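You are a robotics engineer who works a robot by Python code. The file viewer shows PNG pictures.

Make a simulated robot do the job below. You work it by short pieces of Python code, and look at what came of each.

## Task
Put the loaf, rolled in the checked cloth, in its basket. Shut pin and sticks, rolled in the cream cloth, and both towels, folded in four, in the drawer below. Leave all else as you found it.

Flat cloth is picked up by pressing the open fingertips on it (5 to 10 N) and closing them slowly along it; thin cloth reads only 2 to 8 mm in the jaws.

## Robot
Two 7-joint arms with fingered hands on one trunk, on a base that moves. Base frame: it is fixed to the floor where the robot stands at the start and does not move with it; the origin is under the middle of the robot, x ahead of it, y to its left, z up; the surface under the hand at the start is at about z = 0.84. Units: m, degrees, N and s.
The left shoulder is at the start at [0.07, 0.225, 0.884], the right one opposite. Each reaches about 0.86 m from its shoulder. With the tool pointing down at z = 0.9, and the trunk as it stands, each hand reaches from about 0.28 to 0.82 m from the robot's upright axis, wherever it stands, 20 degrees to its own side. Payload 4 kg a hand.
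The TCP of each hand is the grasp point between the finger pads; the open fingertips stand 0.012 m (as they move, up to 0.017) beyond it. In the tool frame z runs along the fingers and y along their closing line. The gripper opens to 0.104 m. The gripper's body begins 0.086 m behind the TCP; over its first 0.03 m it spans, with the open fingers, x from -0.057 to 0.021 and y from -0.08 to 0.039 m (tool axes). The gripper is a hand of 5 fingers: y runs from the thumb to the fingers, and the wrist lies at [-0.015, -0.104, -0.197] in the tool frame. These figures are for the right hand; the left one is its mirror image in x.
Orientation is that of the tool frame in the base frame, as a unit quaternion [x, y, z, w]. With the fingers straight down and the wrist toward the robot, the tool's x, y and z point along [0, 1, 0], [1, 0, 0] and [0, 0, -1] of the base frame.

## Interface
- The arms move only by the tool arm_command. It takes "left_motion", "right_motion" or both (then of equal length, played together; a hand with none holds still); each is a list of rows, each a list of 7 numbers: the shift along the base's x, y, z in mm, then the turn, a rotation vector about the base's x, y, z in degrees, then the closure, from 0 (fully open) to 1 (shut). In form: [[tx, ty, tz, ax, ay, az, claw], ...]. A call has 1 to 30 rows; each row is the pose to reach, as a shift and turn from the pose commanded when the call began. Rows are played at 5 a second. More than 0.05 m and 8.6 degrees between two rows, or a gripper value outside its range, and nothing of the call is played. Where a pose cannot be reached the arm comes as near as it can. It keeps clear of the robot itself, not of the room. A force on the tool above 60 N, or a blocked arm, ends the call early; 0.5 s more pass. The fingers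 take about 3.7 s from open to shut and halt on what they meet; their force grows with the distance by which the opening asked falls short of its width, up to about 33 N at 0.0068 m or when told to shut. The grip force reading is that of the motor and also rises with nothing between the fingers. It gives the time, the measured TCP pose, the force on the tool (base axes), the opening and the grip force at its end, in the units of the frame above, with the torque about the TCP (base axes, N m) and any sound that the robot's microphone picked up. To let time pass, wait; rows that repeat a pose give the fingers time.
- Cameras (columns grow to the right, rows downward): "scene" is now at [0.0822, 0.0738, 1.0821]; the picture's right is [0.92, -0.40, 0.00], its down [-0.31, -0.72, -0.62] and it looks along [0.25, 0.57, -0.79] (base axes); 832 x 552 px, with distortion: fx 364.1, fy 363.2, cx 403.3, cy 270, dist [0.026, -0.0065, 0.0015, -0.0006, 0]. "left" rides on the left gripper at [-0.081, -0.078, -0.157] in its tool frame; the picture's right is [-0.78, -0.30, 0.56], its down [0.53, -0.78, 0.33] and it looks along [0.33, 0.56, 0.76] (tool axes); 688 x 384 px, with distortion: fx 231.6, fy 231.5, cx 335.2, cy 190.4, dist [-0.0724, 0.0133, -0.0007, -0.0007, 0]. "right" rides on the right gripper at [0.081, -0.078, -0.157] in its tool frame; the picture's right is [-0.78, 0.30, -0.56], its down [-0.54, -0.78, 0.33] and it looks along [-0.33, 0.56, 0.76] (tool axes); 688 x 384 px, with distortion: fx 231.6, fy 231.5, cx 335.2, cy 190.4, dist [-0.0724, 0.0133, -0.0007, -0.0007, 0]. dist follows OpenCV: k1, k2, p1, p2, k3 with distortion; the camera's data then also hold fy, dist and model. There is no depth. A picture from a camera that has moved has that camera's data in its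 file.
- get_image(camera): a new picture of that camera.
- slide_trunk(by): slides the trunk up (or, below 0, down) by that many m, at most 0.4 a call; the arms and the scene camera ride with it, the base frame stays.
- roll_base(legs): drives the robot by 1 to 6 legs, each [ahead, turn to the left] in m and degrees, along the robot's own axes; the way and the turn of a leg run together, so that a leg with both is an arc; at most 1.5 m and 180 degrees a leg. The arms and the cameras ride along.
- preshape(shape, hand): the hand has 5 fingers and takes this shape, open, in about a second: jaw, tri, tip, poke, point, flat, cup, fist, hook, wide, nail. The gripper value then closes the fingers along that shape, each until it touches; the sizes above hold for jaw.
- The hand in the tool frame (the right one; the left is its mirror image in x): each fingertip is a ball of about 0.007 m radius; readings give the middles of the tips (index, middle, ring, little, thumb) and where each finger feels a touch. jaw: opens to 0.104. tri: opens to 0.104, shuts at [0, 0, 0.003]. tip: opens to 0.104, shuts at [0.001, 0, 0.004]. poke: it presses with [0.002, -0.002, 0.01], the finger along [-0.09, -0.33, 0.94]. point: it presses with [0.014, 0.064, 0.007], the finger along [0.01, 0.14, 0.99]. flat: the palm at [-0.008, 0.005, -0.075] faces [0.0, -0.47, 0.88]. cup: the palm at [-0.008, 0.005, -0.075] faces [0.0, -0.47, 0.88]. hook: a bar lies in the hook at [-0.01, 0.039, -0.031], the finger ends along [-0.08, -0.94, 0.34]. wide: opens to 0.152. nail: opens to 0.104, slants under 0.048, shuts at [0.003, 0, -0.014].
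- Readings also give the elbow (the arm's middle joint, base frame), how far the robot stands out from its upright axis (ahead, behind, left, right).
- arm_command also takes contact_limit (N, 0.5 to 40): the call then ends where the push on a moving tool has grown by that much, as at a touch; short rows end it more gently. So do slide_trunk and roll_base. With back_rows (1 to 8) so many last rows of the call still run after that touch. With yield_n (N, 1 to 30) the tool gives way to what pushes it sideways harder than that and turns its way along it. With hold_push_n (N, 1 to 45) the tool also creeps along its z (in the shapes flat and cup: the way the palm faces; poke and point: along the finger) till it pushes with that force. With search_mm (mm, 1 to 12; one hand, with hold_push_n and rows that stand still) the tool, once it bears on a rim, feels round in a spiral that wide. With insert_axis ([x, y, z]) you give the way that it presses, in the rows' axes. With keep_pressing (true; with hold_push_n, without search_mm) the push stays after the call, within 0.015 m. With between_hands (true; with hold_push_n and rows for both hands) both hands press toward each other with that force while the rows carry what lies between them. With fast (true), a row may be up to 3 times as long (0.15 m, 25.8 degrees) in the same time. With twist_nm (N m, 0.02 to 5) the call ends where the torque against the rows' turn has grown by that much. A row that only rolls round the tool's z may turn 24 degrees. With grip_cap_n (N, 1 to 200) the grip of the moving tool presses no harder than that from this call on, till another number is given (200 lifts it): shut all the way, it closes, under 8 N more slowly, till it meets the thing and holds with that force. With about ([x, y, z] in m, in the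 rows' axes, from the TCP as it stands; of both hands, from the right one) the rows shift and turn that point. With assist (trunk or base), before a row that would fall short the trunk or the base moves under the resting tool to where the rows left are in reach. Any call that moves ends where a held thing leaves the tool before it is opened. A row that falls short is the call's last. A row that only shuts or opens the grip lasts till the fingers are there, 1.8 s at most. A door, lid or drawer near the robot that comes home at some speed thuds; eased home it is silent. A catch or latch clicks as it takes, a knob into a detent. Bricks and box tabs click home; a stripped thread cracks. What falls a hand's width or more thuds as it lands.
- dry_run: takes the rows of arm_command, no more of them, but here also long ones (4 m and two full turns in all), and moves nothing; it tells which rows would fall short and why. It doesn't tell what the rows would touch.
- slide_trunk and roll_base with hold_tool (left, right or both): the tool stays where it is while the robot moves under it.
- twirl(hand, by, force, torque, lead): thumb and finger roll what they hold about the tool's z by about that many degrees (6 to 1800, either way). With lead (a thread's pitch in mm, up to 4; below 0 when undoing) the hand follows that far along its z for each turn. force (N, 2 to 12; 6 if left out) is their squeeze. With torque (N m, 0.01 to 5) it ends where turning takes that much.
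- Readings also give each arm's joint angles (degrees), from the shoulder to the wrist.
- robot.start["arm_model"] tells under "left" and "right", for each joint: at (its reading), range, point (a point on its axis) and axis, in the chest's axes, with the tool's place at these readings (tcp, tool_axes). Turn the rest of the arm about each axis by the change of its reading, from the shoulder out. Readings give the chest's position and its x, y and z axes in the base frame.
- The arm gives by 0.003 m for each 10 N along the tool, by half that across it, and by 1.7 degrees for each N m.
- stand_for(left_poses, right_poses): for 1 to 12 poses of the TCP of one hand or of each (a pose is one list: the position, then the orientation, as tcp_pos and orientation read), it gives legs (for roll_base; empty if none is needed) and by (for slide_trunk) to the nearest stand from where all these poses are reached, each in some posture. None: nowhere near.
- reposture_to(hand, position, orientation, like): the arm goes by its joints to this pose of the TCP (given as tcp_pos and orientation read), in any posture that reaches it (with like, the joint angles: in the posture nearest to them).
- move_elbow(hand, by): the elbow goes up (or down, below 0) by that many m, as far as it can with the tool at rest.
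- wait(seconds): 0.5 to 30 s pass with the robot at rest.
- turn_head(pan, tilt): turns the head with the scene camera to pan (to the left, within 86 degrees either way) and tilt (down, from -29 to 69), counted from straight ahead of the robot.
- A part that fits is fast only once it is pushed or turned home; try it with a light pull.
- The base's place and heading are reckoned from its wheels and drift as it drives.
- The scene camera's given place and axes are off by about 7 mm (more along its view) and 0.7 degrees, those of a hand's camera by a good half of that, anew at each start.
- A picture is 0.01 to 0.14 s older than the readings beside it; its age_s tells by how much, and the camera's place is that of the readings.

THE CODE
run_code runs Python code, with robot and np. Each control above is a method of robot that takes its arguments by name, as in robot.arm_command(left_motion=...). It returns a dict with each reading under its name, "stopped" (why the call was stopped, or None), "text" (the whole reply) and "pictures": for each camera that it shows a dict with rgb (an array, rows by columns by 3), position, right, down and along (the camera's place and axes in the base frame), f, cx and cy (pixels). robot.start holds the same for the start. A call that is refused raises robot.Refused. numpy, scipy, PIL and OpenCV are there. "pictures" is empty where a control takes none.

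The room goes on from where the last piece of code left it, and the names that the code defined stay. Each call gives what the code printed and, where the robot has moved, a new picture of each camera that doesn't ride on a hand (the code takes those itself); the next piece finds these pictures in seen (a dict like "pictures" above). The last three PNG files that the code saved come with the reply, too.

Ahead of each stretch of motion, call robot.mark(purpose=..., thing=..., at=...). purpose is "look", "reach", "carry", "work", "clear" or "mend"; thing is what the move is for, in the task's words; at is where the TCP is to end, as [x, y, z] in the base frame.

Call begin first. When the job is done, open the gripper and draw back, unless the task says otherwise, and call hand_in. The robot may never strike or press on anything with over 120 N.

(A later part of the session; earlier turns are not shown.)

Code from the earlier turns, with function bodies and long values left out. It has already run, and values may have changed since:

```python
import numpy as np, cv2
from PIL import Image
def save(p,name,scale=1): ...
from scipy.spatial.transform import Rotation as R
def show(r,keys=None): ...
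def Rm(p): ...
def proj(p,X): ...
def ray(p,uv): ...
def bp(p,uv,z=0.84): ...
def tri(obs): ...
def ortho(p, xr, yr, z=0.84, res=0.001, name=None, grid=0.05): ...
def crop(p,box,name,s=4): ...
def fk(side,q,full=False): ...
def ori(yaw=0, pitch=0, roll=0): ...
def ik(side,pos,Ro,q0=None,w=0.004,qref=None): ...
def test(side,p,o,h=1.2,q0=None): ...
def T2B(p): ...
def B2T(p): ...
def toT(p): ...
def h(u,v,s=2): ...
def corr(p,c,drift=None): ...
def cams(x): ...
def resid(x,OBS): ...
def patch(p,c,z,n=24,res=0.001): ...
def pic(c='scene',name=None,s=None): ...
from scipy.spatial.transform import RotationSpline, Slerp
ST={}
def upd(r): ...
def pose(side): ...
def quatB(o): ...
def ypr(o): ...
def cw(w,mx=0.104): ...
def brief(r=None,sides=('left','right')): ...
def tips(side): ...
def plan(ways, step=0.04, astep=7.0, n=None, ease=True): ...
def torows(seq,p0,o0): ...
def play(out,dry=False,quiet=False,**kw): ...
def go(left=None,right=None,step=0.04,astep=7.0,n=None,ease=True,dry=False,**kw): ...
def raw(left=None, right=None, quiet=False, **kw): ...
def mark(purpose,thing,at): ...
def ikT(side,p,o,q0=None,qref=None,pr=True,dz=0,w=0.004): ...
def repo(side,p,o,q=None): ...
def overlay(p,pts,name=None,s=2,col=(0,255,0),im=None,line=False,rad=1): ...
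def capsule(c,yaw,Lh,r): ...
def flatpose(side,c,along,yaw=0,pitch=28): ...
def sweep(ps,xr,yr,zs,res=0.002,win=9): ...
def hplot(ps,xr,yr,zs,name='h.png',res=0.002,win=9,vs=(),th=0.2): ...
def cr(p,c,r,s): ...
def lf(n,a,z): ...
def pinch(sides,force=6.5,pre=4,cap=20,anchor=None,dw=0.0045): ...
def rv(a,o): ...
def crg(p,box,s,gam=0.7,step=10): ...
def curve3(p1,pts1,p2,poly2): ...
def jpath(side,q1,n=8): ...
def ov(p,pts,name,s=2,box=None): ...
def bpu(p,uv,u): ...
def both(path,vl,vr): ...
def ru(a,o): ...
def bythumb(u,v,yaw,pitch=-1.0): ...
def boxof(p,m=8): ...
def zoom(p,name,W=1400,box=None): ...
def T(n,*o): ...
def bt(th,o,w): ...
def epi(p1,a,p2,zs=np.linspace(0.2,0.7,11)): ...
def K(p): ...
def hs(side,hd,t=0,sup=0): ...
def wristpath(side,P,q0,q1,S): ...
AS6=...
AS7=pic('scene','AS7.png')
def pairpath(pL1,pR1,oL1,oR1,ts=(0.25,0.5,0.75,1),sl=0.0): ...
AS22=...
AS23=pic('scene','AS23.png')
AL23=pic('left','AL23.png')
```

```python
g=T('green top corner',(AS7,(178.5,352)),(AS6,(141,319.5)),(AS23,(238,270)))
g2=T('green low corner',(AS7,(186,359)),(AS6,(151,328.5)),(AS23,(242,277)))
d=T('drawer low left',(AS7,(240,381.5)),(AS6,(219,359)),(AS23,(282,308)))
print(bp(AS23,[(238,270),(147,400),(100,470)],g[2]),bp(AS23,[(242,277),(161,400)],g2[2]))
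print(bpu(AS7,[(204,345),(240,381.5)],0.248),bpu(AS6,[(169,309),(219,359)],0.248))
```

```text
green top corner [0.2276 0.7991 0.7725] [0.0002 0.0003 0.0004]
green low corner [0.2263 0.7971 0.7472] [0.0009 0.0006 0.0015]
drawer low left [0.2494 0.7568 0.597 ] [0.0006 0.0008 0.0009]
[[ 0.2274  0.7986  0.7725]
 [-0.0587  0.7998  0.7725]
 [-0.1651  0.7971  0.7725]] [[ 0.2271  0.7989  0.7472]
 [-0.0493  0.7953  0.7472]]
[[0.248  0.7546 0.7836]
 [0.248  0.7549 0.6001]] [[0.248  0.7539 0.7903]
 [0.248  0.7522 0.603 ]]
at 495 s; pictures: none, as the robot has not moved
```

```python
oH=ori(0,72);Pp=np.array([0.16,0.485,0.70])
qh=ikT('left',Pp,oH,np.array([-10,12,-15,70,12,55,0.]),qref=np.array([-10,14,-15,70,12,55,0.]))
jpath('left',qh)
```

```text
left [0.16  0.485 0.7  ] [-17.   4. -11.  66.  14.  62. -10.] err 0.000 0.0 elbow [-0.27  0.55  0.88]
   [0.186 0.493 0.99 ] [-30.  25.  -0.] el [-0.13  0.85  1.18]
   [0.218 0.439 0.984] [-43.  31.   2.] el [-0.08  0.83  1.15]
   [0.243 0.387 0.982] [-52.  41.   3.] el [-0.05  0.81  1.1 ]
   [0.264 0.35  0.98 ] [-55.  52.   4.] el [-0.05  0.78  1.04]
   [0.285 0.336 0.969] [-53.  63.   5.] el [-0.06  0.74  0.99]
   [0.299 0.35  0.938] [-45.  73.   3.] el [-0.1   0.7   0.94]
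   [0.294 0.387 0.879] [-33.  78.   0.] el [-0.15  0.65  0.9 ]
   [0.253 0.437 0.794] [-17.  78.  -2.] el [-0.21  0.6   0.88]
   [0.16  0.485 0.7  ] [-0. 72. -0.] el [-0.27  0.55  0.88]
at 495 s; pictures: none, as the robot has not moved
```

```python
ql=np.array(ST['left_joint angles'])
PL=[np.array(x) for x in ([0.175,0.492,0.94],[0.162,0.49,0.88],[0.155,0.488,0.82],[0.152,0.486,0.76],[0.16,0.485,0.70])]
sl=Slerp([0,1],R.from_matrix([pose('left')[1],oH]))
WL=[(p_,sl(t).as_matrix(),cw(0.034)) for p_,t in zip(PL,(0.2,0.4,0.6,0.8,1))]
q=ql
for a in WL: q=ikT('left',a[0],a[1],q,qref=q)
r=go(left=WL,dry=True)
```

```text
left [0.175 0.492 0.94 ] [ 56.  78. -96. 140. -27. -43.  95.] err 0.000 0.1 elbow [-0.12  0.85  1.15]
left [0.162 0.49  0.88 ] [  42.   69. -101.  131.  -59.  -59.  111.] err 0.000 0.0 elbow [-0.11  0.83  1.1 ]
left [0.155 0.488 0.82 ] [  32.   57. -103.  116.  -75.  -75.  121.] err 0.000 0.0 elbow [-0.1   0.8   1.04]
left [0.152 0.486 0.76 ] [  25.   44. -102.   95.  -83.  -88.  130.] err 0.000 0.0 elbow [-0.09  0.74  0.97]
left [0.16  0.485 0.7  ] [  19.   28. -100.   66.  -85.  -99.  143.] err 0.000 0.0 elbow [-0.1   0.67  0.92]
11 rows; every row is in reach
left fingertips at the last pose, as now bent (base frame): [[0.07, 0.505, 0.726], [0.067, 0.521, 0.727], [0.06, 0.537, 0.728], [0.047, 0.549, 0.733], [0.05, 0.506, 0.67]]
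at 497 s; pictures: scene
```

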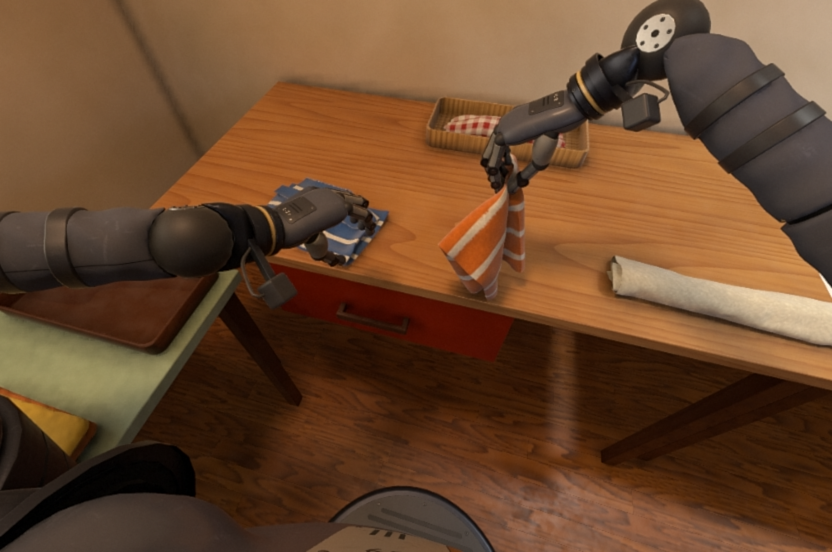

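```python
for pit,yaw in ((72,0),(66,0),(66,-12)):
    oH=ori(yaw,pit);sl=Slerp([0,1],R.from_matrix([pose('left')[1],oH]))
    WL=[(p_,sl(t).as_matrix(),cw(0.034)) for p_,t in zip(PL,(0.2,0.4,0.6,0.8,1))]
    r=go(left=WL+[(np.array([0.226,0.485,0.697]),oH),(np.array([-0.11,0.485,0.697]),oH)],dry=True)
    q=ql
    for a in WL+[(np.array([u_,0.485,0.697]),oH) for u_ in (0.226,0.1,0,-0.11)]: q=ikT('left',a[0],a[1],q,qref=q,pr=a[0][2]<0.71)
```

```text
34 rows; every row is in reach
left fingertips at the last pose, as now bent (base frame): [[-0.194, 0.448, 0.723], [-0.197, 0.465, 0.724], [-0.204, 0.481, 0.725], [-0.218, 0.492, 0.73], [-0.214, 0.45, 0.667]]
left [0.16  0.485 0.7  ] [  19.   28. -100.   66.  -85.  -99.  143.] err 0.000 0.0 elbow [-0.1   0.67  0.92]
left [0.226 0.485 0.697] [ 24.  25. -98.  57. -83. -92. 148.] err 0.000 0.0 elbow [-0.07  0.65  0.92]
left [0.1   0.485 0.697] [  14.   30. -102.   69.  -88. -105.  141.] err 0.000 0.0 elbow [-0.13  0.67  0.92]
left [0.    0.485 0.697] [   5.   30. -103.   70.  -95. -113.  137.] err 0.000 0.0 elbow [-0.18  0.68  0.91]
left [-0.11   0.485  0.697] [ -17.   28.  -83.   65. -115. -113.  140.] err 0.000 0.0 elbow [-0.28  0.67  0.92]
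33 rows; every row is in reach
left fingertips at the last pose, as now bent (base frame): [[-0.191, 0.449, 0.721], [-0.194, 0.466, 0.722], [-0.201, 0.482, 0.724], [-0.214, 0.493, 0.73], [-0.217, 0.45, 0.668]]
left [0.16  0.485 0.7  ] [  20.   32. -100.   74.  -82.  -94.  139.] err 0.000 0.0 elbow [-0.1   0.69  0.93]
left [0.226 0.485 0.697] [ 25.  29. -98.  66. -79. -88. 143.] err 0.000 0.0 elbow [-0.07  0.67  0.93]
left [0.1   0.485 0.697] [  15.   33. -102.   76.  -85. -100.  137.] err 0.000 0.0 elbow [-0.12  0.69  0.93]
left [0.    0.485 0.697] [   7.   33. -106.   78.  -91. -110.  134.] err 0.000 0.0 elbow [-0.17  0.69  0.92]
left [-0.11   0.485  0.697] [ -12.   32.  -94.   73. -106. -113.  135.] err 0.000 0.0 elbow [-0.26  0.69  0.92]
33 rows; every row is in reach
left fingertips at the last pose, as now bent (base frame): [[-0.192, 0.446, 0.721], [-0.191, 0.463, 0.722], [-0.195, 0.48, 0.724], [-0.205, 0.494, 0.73], [-0.217, 0.452, 0.668]]
left [0.16  0.485 0.7  ] [  22.   37. -102.   73.  -90.  -88.  147.] err 0.000 0.0 elbow [-0.09  0.71  0.95]
left [0.226 0.485 0.697] [  27.   33. -100.   65.  -88.  -82.  152.] err 0.000 0.0 elbow [-0.07  0.69  0.95]
left [0.1   0.485 0.697] [  17.   38. -104.   76.  -93.  -93.  144.] err 0.000 0.0 elbow [-0.12  0.72  0.94]
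left [0.    0.485 0.697] [   8.   38. -107.   78.  -99. -103.  140.] err 0.000 0.0 elbow [-0.16  0.72  0.93]
left [-0.11   0.485  0.697] [  -3.   36. -109.   73. -105. -113.  137.] err 0.000 0.0 elbow [-0.22  0.71  0.92]
at 497 s; pictures: scene
```

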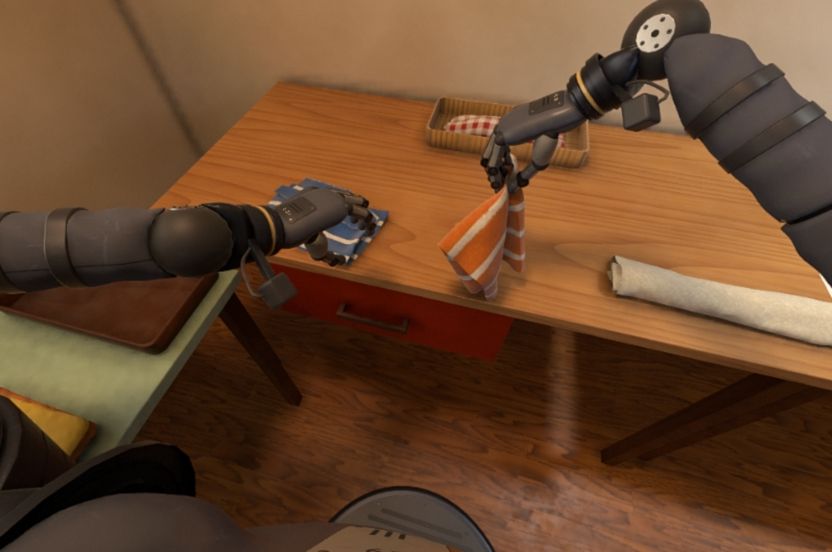

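```python
oH=ori(0,66);sl=Slerp([0,1],R.from_matrix([pose('left')[1],oH]))
PL[-1]=np.array([0.168,0.485,0.705])
WL=[(p_,sl(t).as_matrix(),cw(0.036)) for p_,t in zip(PL,(0.2,0.4,0.6,0.8,1))]
mark('reach','drawer',[0.225,0.485,0.697])
r=go(left=WL,step=0.035)
AL24=pic('left','AL24.png');AS24=pic('scene')
Image.fromarray(crg(AS24,(280,270,450,390),7,0.55)).save('a.png')
```

```text
t 499.8 stopped: None ["left joints allow a turn about the tool's z of: [280.0, -60.0]"]
  left [0.1691 0.4842 0.7046] ypr [-0.2 66.4 -0.2] F [ 2.5 -1.1  3.5] w 0.0365 g 0.1 q [ 20.  32. -98.  74. -83. -92. 139.] el [-0.1   0.69  0.93]
at 500 s; pictures: scene, AL24.png, a.png
```

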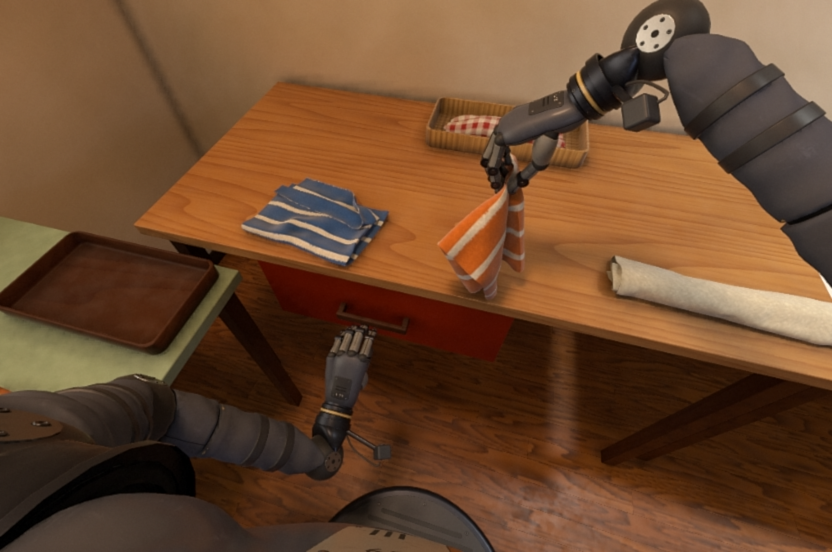

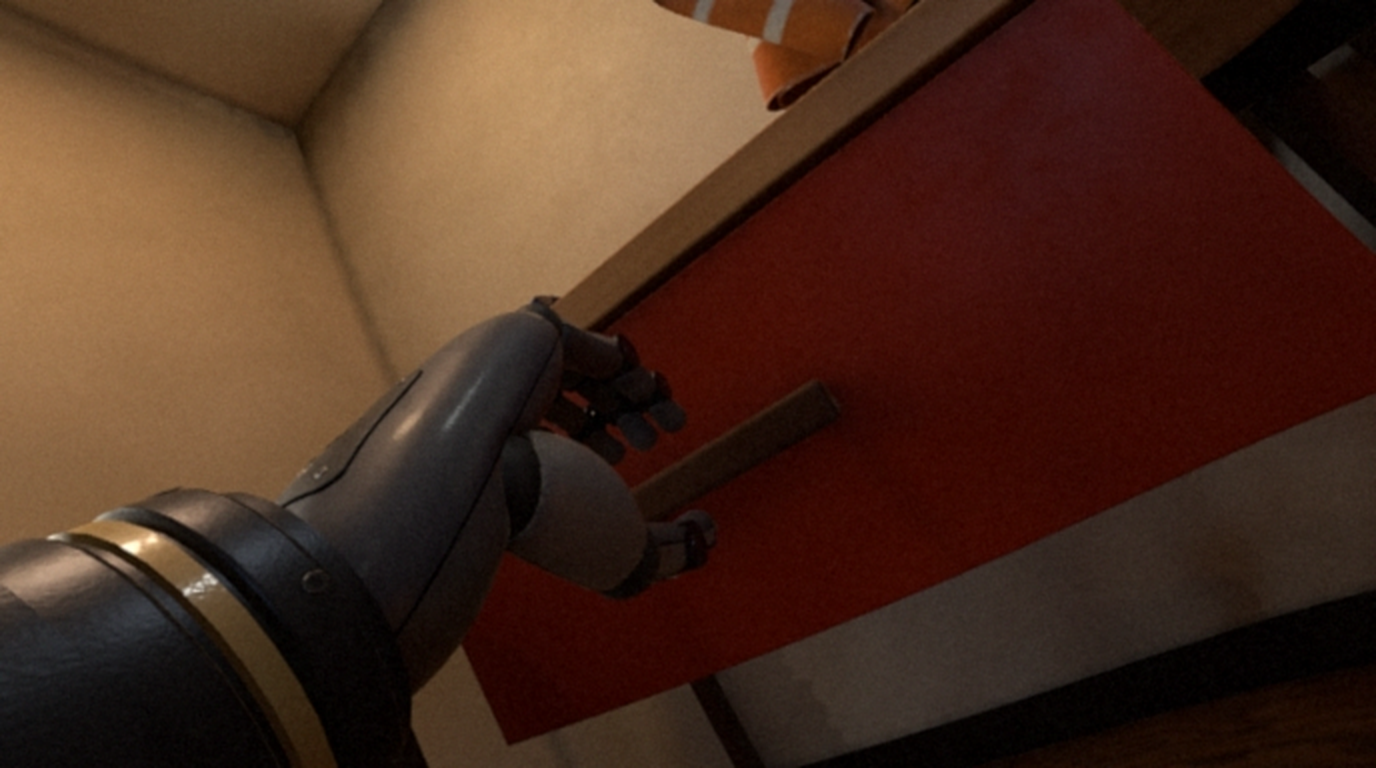

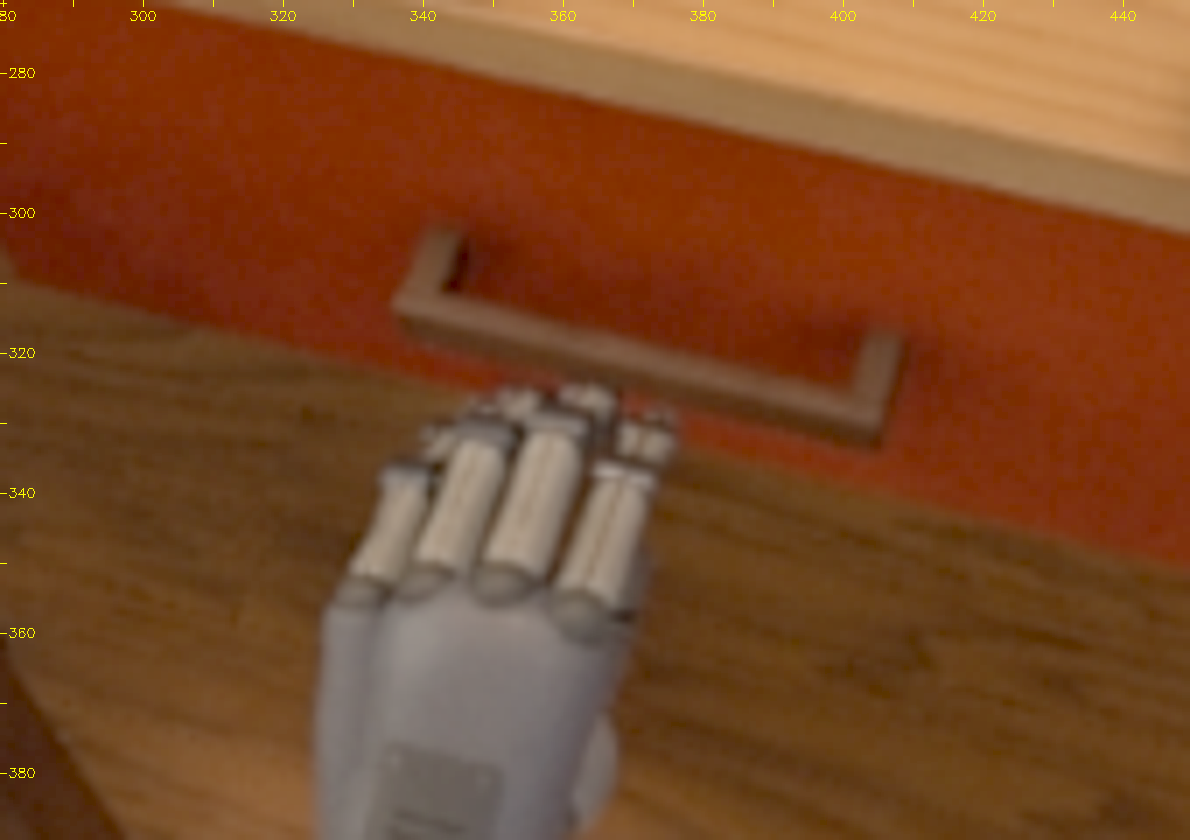

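```python
Image.fromarray(crg(AL24,(300,170,440,290),8,0.45)).save('a.png')
a=T('top front right',(AL24,(407.5,189.5)),(AS24,(405.5,329.5)),(AL23,(472,288.5)))
b=T('bottom front right',(AL24,(418.5,208)),(AS24,(405,333.5)),(AL23,(475.5,292.5)))
print(bpu(AL24,[(407.5,189.5),(418.5,208),(318,245.5),(324,259)],a[0]))
T('panel low left',(AL24,h(508,745)),(AS24,(282,308)))
print(bpu(AL24,[h(508,745),h(1375,394),h(1115,0),h(1375,248),h(700,258)],0.248))
print(np.round(tips('left'),4))
```

```text
top front right [0.2125 0.421  0.707 ] [0.0007 0.0013 0.0017]
bottom front right [0.2131 0.4213 0.6876] [0.0003 0.0011 0.001 ]
[[0.2125 0.4203 0.7072]
 [0.2125 0.421  0.6875]
 [0.2125 0.5315 0.7054]
 [0.2125 0.5329 0.6897]]
panel low left [0.2539 0.7627 0.5881] [0.0007 0.0007]
[[0.248  0.7557 0.5903]
 [0.248  0.2424 0.5879]
 [0.248  0.2136 0.7833]
 [0.248  0.2122 0.637 ]
 [0.248  0.4403 0.8047]]
[[0.1827 0.478  0.7261]
 [0.1826 0.4948 0.727 ]
 [0.1787 0.512  0.727 ]
 [0.1699 0.5268 0.7338]
 [0.1616 0.4841 0.6799]]
at 500 s; pictures: a.png
```

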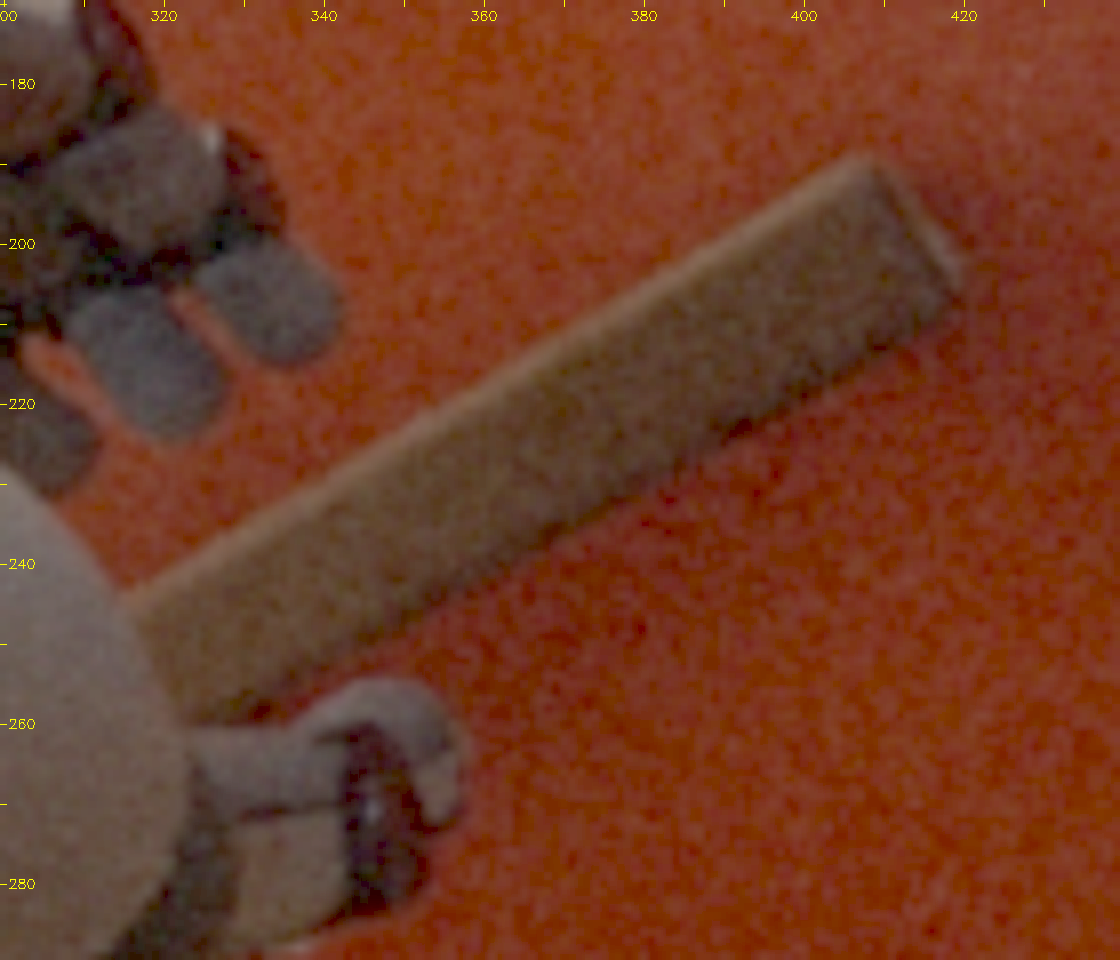

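```python
mark('reach','drawer',[0.222,0.485,0.698])
r=go(left=[(np.array([0.195,0.485,0.699]),oH,cw(0.036)),(np.array([0.222,0.485,0.698]),oH,cw(0.032))],step=0.015)
r=raw(left=[[0,0,0,cw(0.02)],[0,0,0,1],[0,0,0,1],[0,0,0,1]],grip_cap_n=33)
print(np.round(tips('left'),4), ST.get('left_touch'))
AL25=pic('left');Image.fromarray(crg(AL25,(270,150,440,290),7,0.45)).save('a.png')
```

```text
t 501.5 stopped: None ["left joints allow a turn about the tool's z of: [320.0, -70.0]"]
  left [0.2223 0.4859 0.6974] ypr [ 0.1 65.6  0.1] F [ 0.9 -1.8  1.4] w 0.0331 g 0.0 q [ 24.  30. -97.  67. -80. -87. 142.] el [-0.07  0.67  0.93]
t 503.8 stopped: None ['left_mean force: [2.93, -1.03, 1.15]', 'left_touch: [[-0.0063, 0.0113, -0.0086], [0.0115, 0.008, -0.0064], [0.0291, 0.0107, -0.0091], [0.042, 0.0096, -0.01], [-0.0014, -0.0114, -0.0069]]', 'right_mean force: [-0.04, -0.54, 0.3]', "left joints allow a turn about the tool's z of: [320.0, -70.0]"]
  left [0.2248 0.4862 0.6957] ypr [ 0.2 65.4  0.7] F [ 6.  -2.2 -2.1] w 0.0058 g 33.2 q [ 24.  29. -97.  67. -80. -87. 142.] el [-0.07  0.67  0.93]
[[0.2303 0.481  0.7011]
 [0.2277 0.4971 0.6974]
 [0.2278 0.5134 0.7045]
 [0.2187 0.5278 0.7128]
 [0.2214 0.486  0.6827]] [[-0.0063, 0.0113, -0.0086], [0.0115, 0.008, -0.0064], [0.0291, 0.0107, -0.0091], [0.042, 0.0096, -0.01], [-0.0014, -0.0114, -0.0069]]
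at 504 s; pictures: scene, a.png
```

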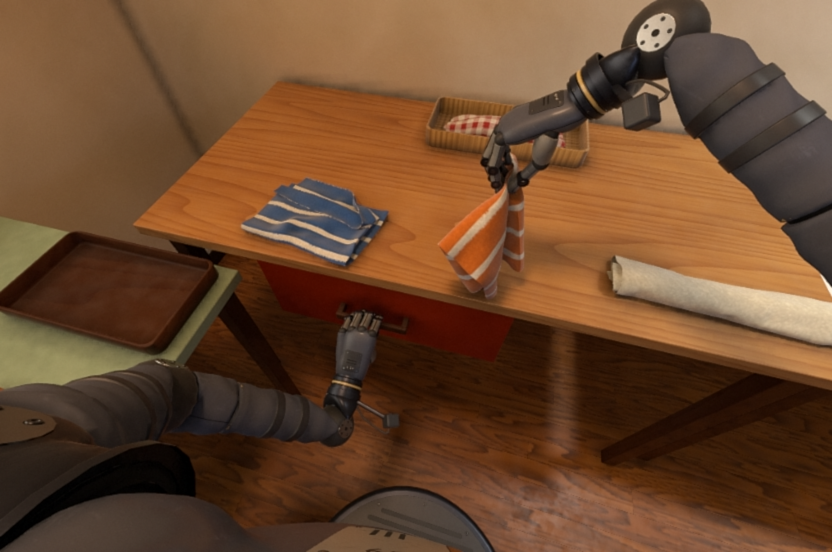

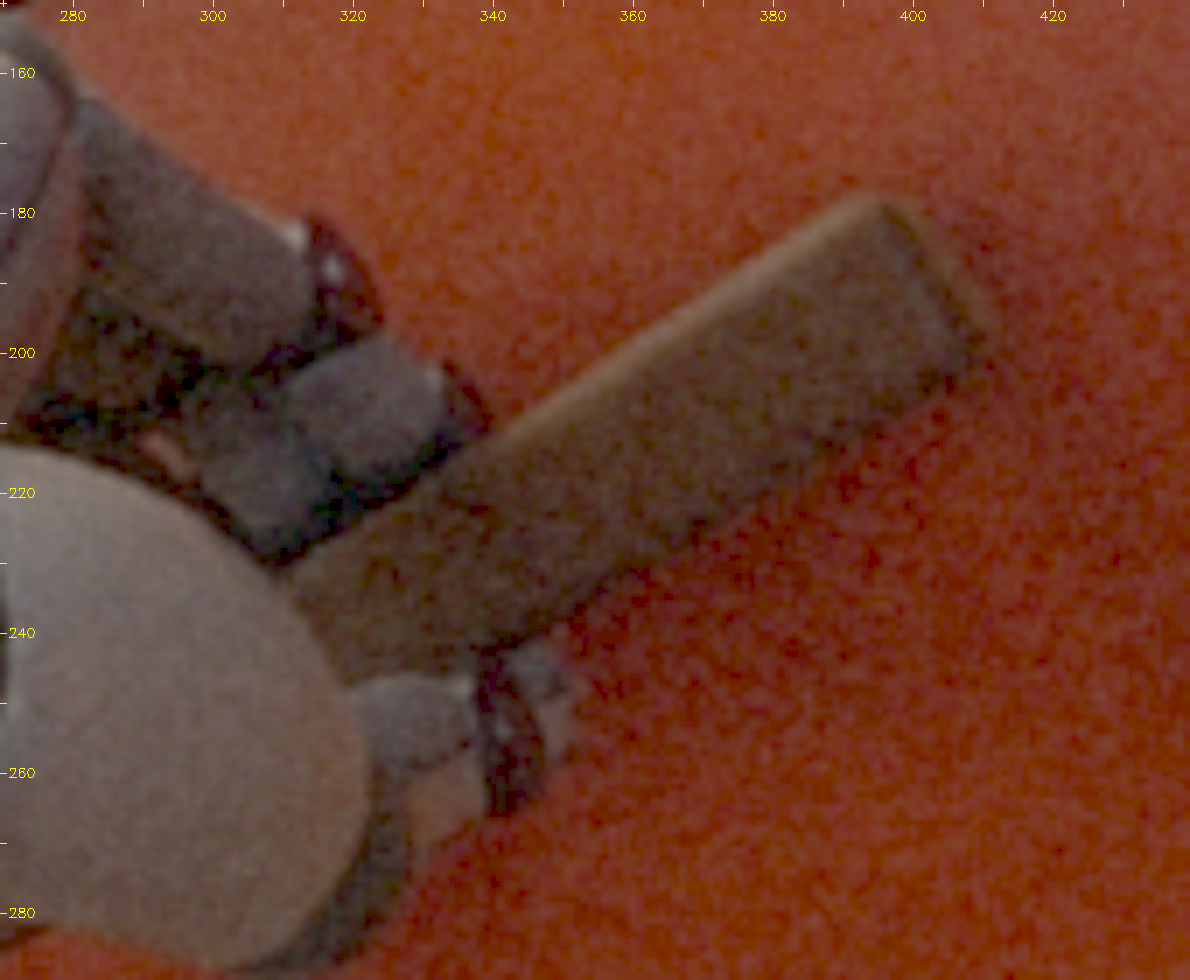

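```python
mark('work','drawer',[0.022,0.485,0.697])
d=[0.003,0.008,0.016,0.028,0.043,0.06,0.078,0.096,0.114,0.132,0.15,0.167,0.182,0.193,0.2]
r=raw(left=[[-x,0,0,1] for x in d],yield_n=10)
AS26=pic('scene','AS26.png')
```

```text
t 507.5 stopped: None ['left_touch: [[-0.006, 0.0113, -0.0093], [0.009, 0.0076, -0.0069], [0.0282, 0.0104, -0.008], [0.0414, 0.0097, -0.0103], [-0.0011, -0.0114, -0.0066]]', "left joints allow a turn about the tool's z of: [240.0, -50.0]"]
  left [0.0287 0.488  0.6955] ypr [ 0.4 65.5  0.7] F [14.4  0.7 -5.1] w 0.0055 g 32.9 q [   6.   34. -100.   78.  -92. -105.  134.] el [-0.17  0.7   0.92]
at 508 s; pictures: scene, AS26.png
```

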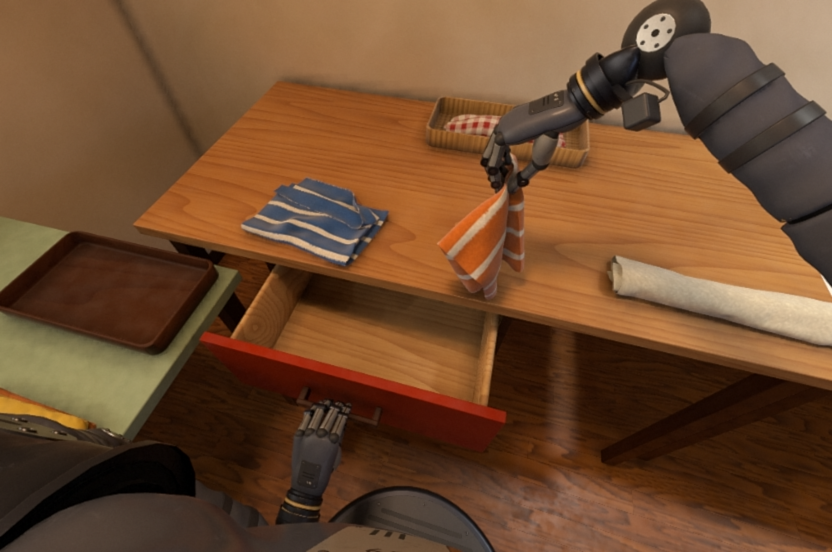

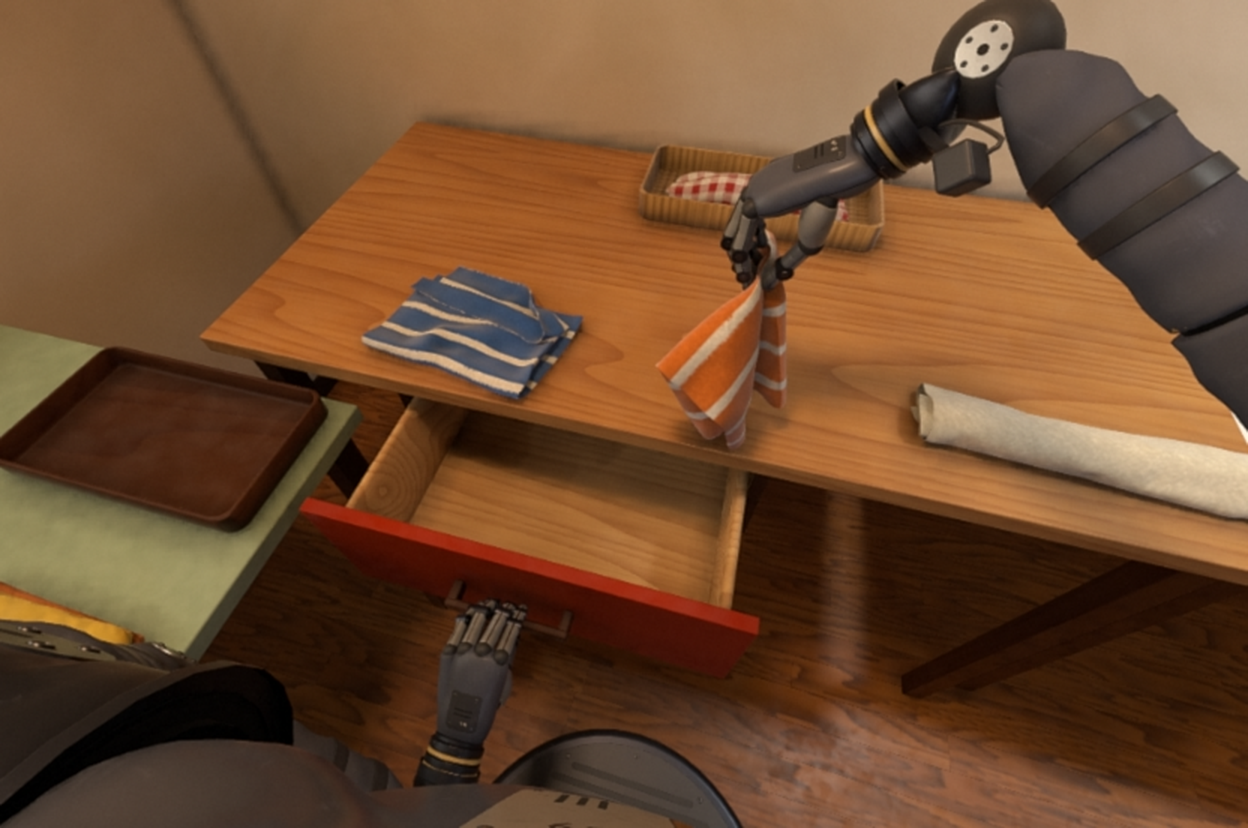

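```python
Image.fromarray(crg(AS26,(190,250,530,460),4,0.55)).save('a.png')
for x in (0.14,0.17,0.2):
    r=go(left=[(pose('left')[0]+[-x,0,0],None)],dry=True)
print(bp(AS26,[h(300,512,1.5),h(760,633,1.5),h(308,498,1.5),h(760,618,1.5)],0.805))
for z in (0.76,0.78,0.80): print(z,np.round(bp(AS26,[h(345,507,1.5),h(413,399,1.5),h(710,603,1.5),h(730,608,1.5),h(730,470,1.5),h(747,473,1.5)],z),3).tolist())
for z in (0.60,0.615): print(z,np.round(bp(AS26,[h(408,522,1.5),h(468,412,1.5),h(710,590,1.5),h(727,478,1.5)],z),3).tolist())
```

```text
6 rows; every row is in reach
left fingertips at the last pose, as now bent (base frame): [[-0.21, 0.447, 0.703], [-0.216, 0.46, 0.699], [-0.218, 0.478, 0.706], [-0.231, 0.49, 0.715], [-0.22, 0.449, 0.685]]
6 rows; every row is in reach
left fingertips at the last pose, as now bent (base frame): [[-0.239, 0.441, 0.703], [-0.245, 0.454, 0.699], [-0.248, 0.472, 0.706], [-0.26, 0.484, 0.715], [-0.249, 0.443, 0.685]]
7 rows; every row is in reach
left fingertips at the last pose, as now bent (base frame): [[-0.269, 0.434, 0.703], [-0.274, 0.447, 0.699], [-0.277, 0.465, 0.706], [-0.289, 0.478, 0.715], [-0.278, 0.436, 0.685]]
[[0.0491 0.7544 0.805 ]
 [0.0497 0.2162 0.805 ]
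 [0.0677 0.756  0.805 ]
 [0.0647 0.2175 0.805 ]]
0.76 [[0.084, 0.736, 0.76], [0.266, 0.734, 0.76], [0.082, 0.266, 0.76], [0.083, 0.243, 0.76], [0.264, 0.265, 0.76], [0.265, 0.243, 0.76]]
0.78 [[0.077, 0.723, 0.78], [0.254, 0.721, 0.78], [0.075, 0.268, 0.78], [0.076, 0.246, 0.78], [0.251, 0.267, 0.78], [0.253, 0.245, 0.78]]
0.8 [[0.07, 0.71, 0.8], [0.241, 0.708, 0.8], [0.068, 0.27, 0.8], [0.069, 0.248, 0.8], [0.239, 0.269, 0.8], [0.24, 0.248, 0.8]]
0.6 [[0.142, 0.728, 0.6], [0.367, 0.725, 0.6], [0.157, 0.253, 0.6], [0.349, 0.253, 0.6]]
0.615 [[0.137, 0.721, 0.615], [0.357, 0.718, 0.615], [0.151, 0.254, 0.615], [0.34, 0.254, 0.615]]
at 508 s; pictures: scene, a.png
```

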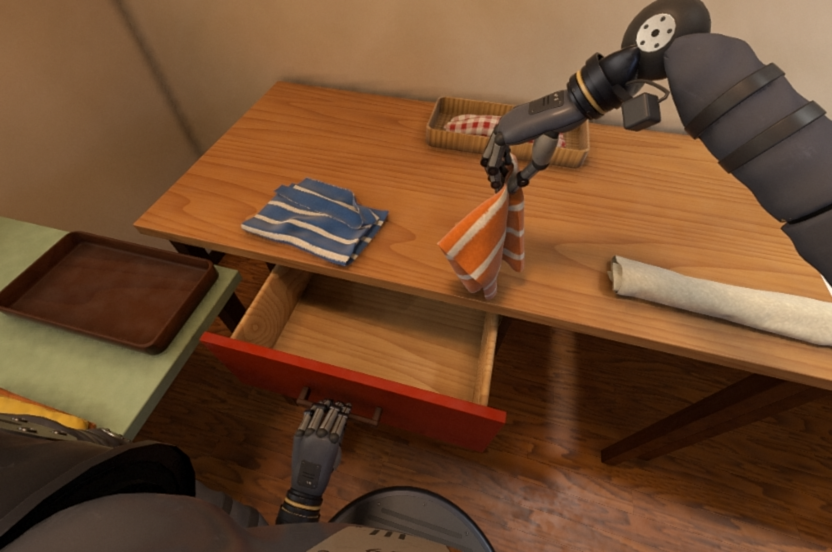

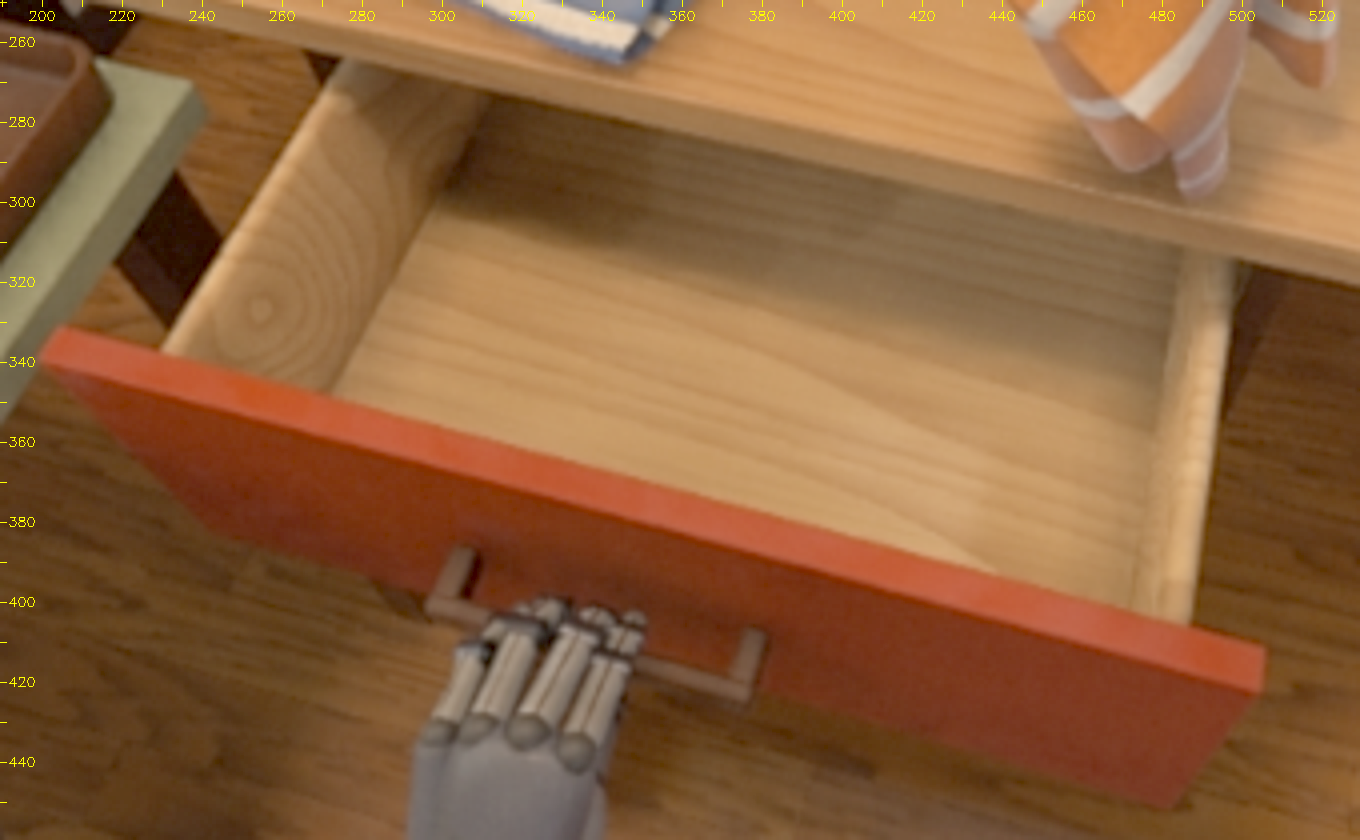

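```python
mark('work','drawer',[-0.14,0.487,0.697])
r=raw(left=[[-x,0,0,1] for x in np.linspace(0.01,0.17,17)],contact_limit=15)
AS27=pic('scene','AS27.png');AR27=pic('right','AR27.png')
```

```text
t 514.8 stopped: None ['left_touch: [[-0.0062, 0.0104, -0.0097], [0.0091, 0.0077, -0.0066], [0.0279, 0.0111, -0.0075], [0.0415, 0.0105, -0.0112], [0.0006, -0.0127, -0.0071]]', "left joints allow a turn about the tool's z of: [120.0, -40.0]"]
  left [-0.1412  0.4892  0.6955] ypr [ 0.4 65.5  0.7] F [12.6  4.5 -6.4] w 0.0053 g 32.9 q [ -27.   30.  -74.   70. -120. -106.  140.] el [-0.32  0.68  0.94]
at 515 s; pictures: scene, AS27.png, AR27.png
```

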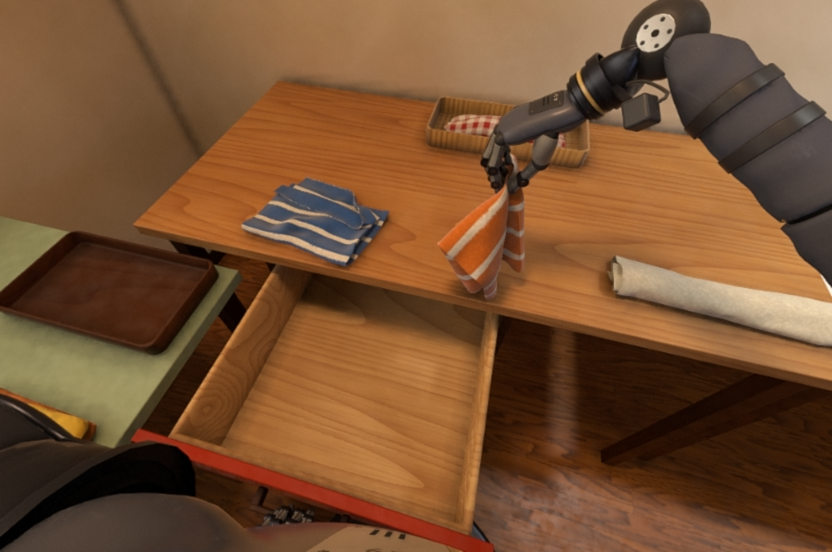

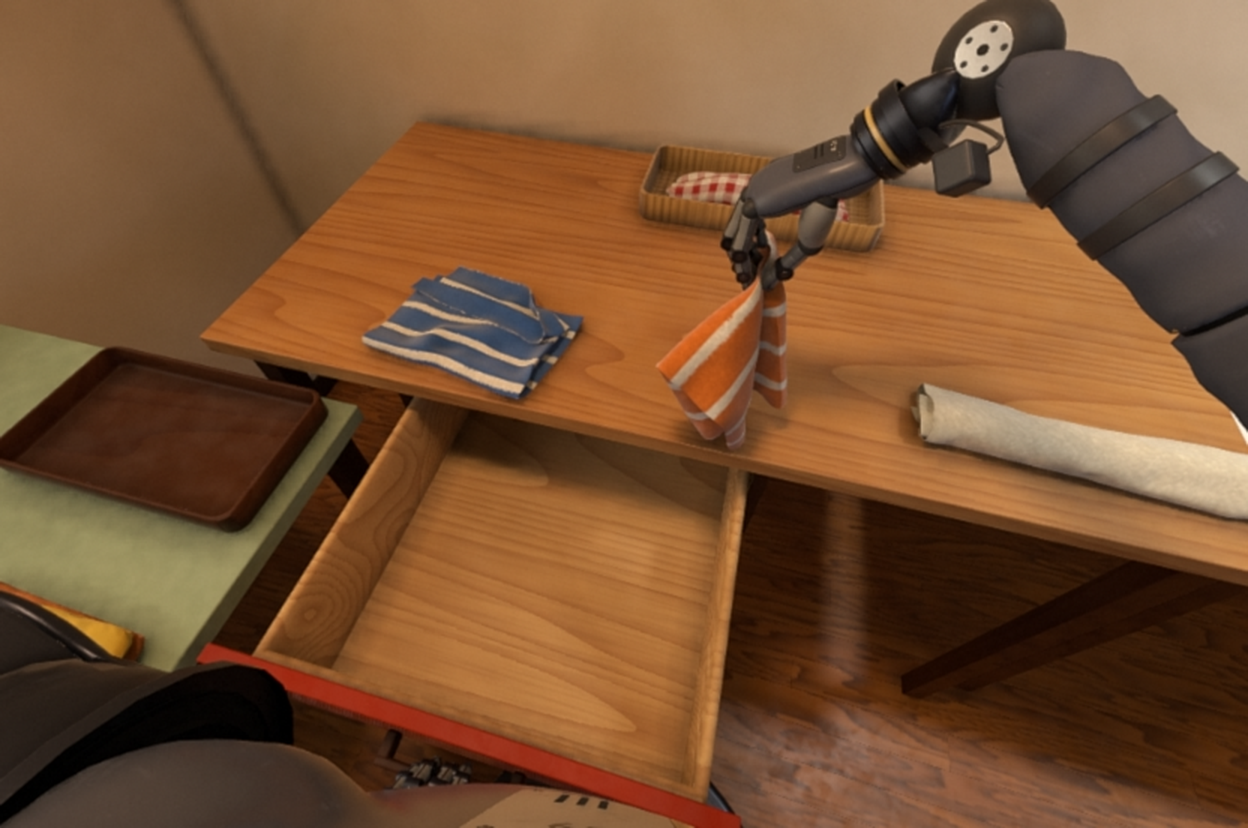

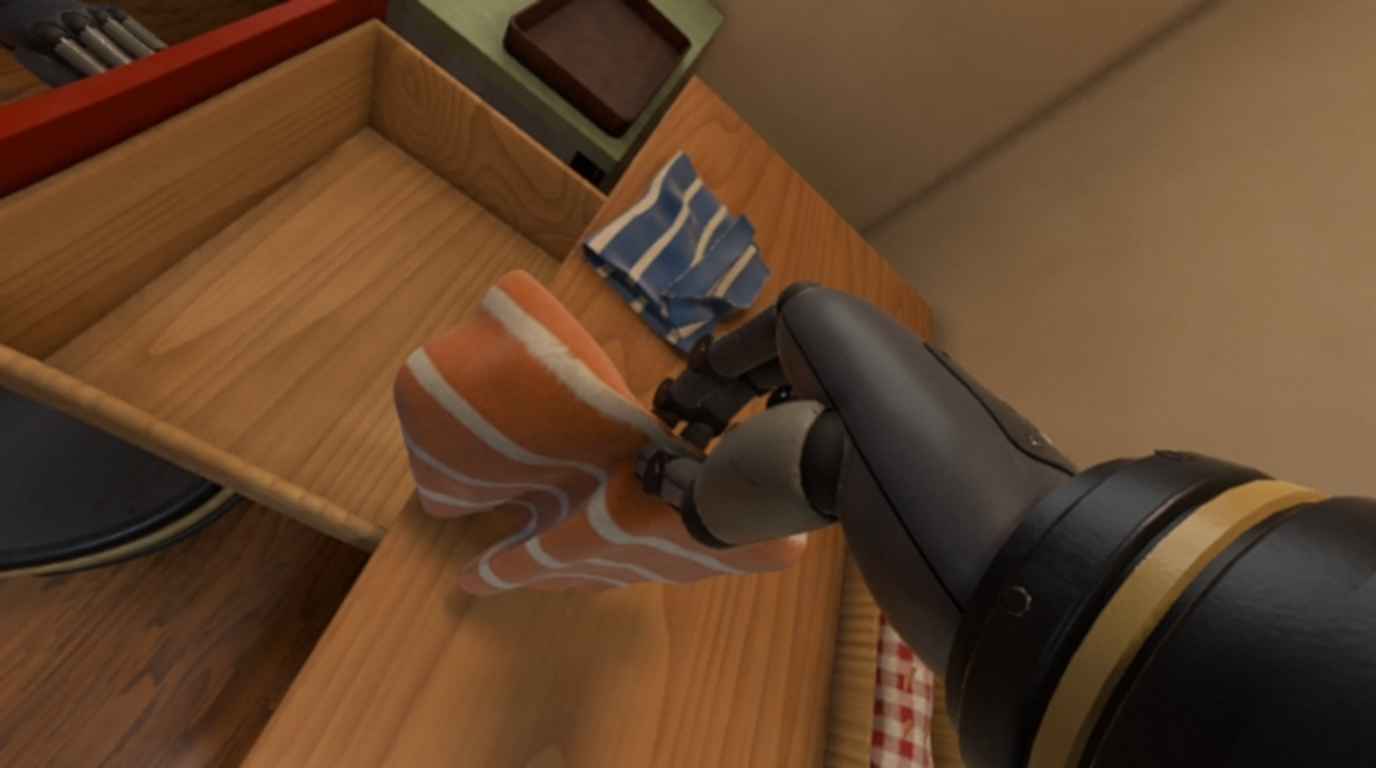

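```python
T('floor front left',(AS27,h(331,668,1.5)),(AR27,h(368,125)))
T('rim front left inner',(AS27,h(266,650,1.5)),(AR27,h(378,24)))
print(bp(AS27,[h(331,668,1.5),h(685,782,1.5),h(468,412,1.5),h(727,478,1.5)],0.615))
print(bp(AS27,[h(197,661,1.5),h(206,644,1.5),h(740,816,1.5)],0.805))
Image.fromarray(crg(AS27,(420,140,560,310),6,0.7)).save('a.png')
Image.fromarray(crg(AR27,(180,120,420,310),5,0.7)).save('b.png')
```

```text
floor front left [-0.0795  0.7056  0.6369] [0.0038 0.0038]
rim front left inner [-0.0903  0.7174  0.7741] [0.0005 0.0005]
[[-0.0757  0.7203  0.615 ]
 [-0.0786  0.2512  0.615 ]
 [ 0.3571  0.718   0.615 ]
 [ 0.3403  0.2541  0.615 ]]
[[-0.1188  0.7572  0.805 ]
 [-0.103   0.7597  0.805 ]
 [-0.105   0.2202  0.805 ]]
at 515 s; pictures: a.png, b.png
```

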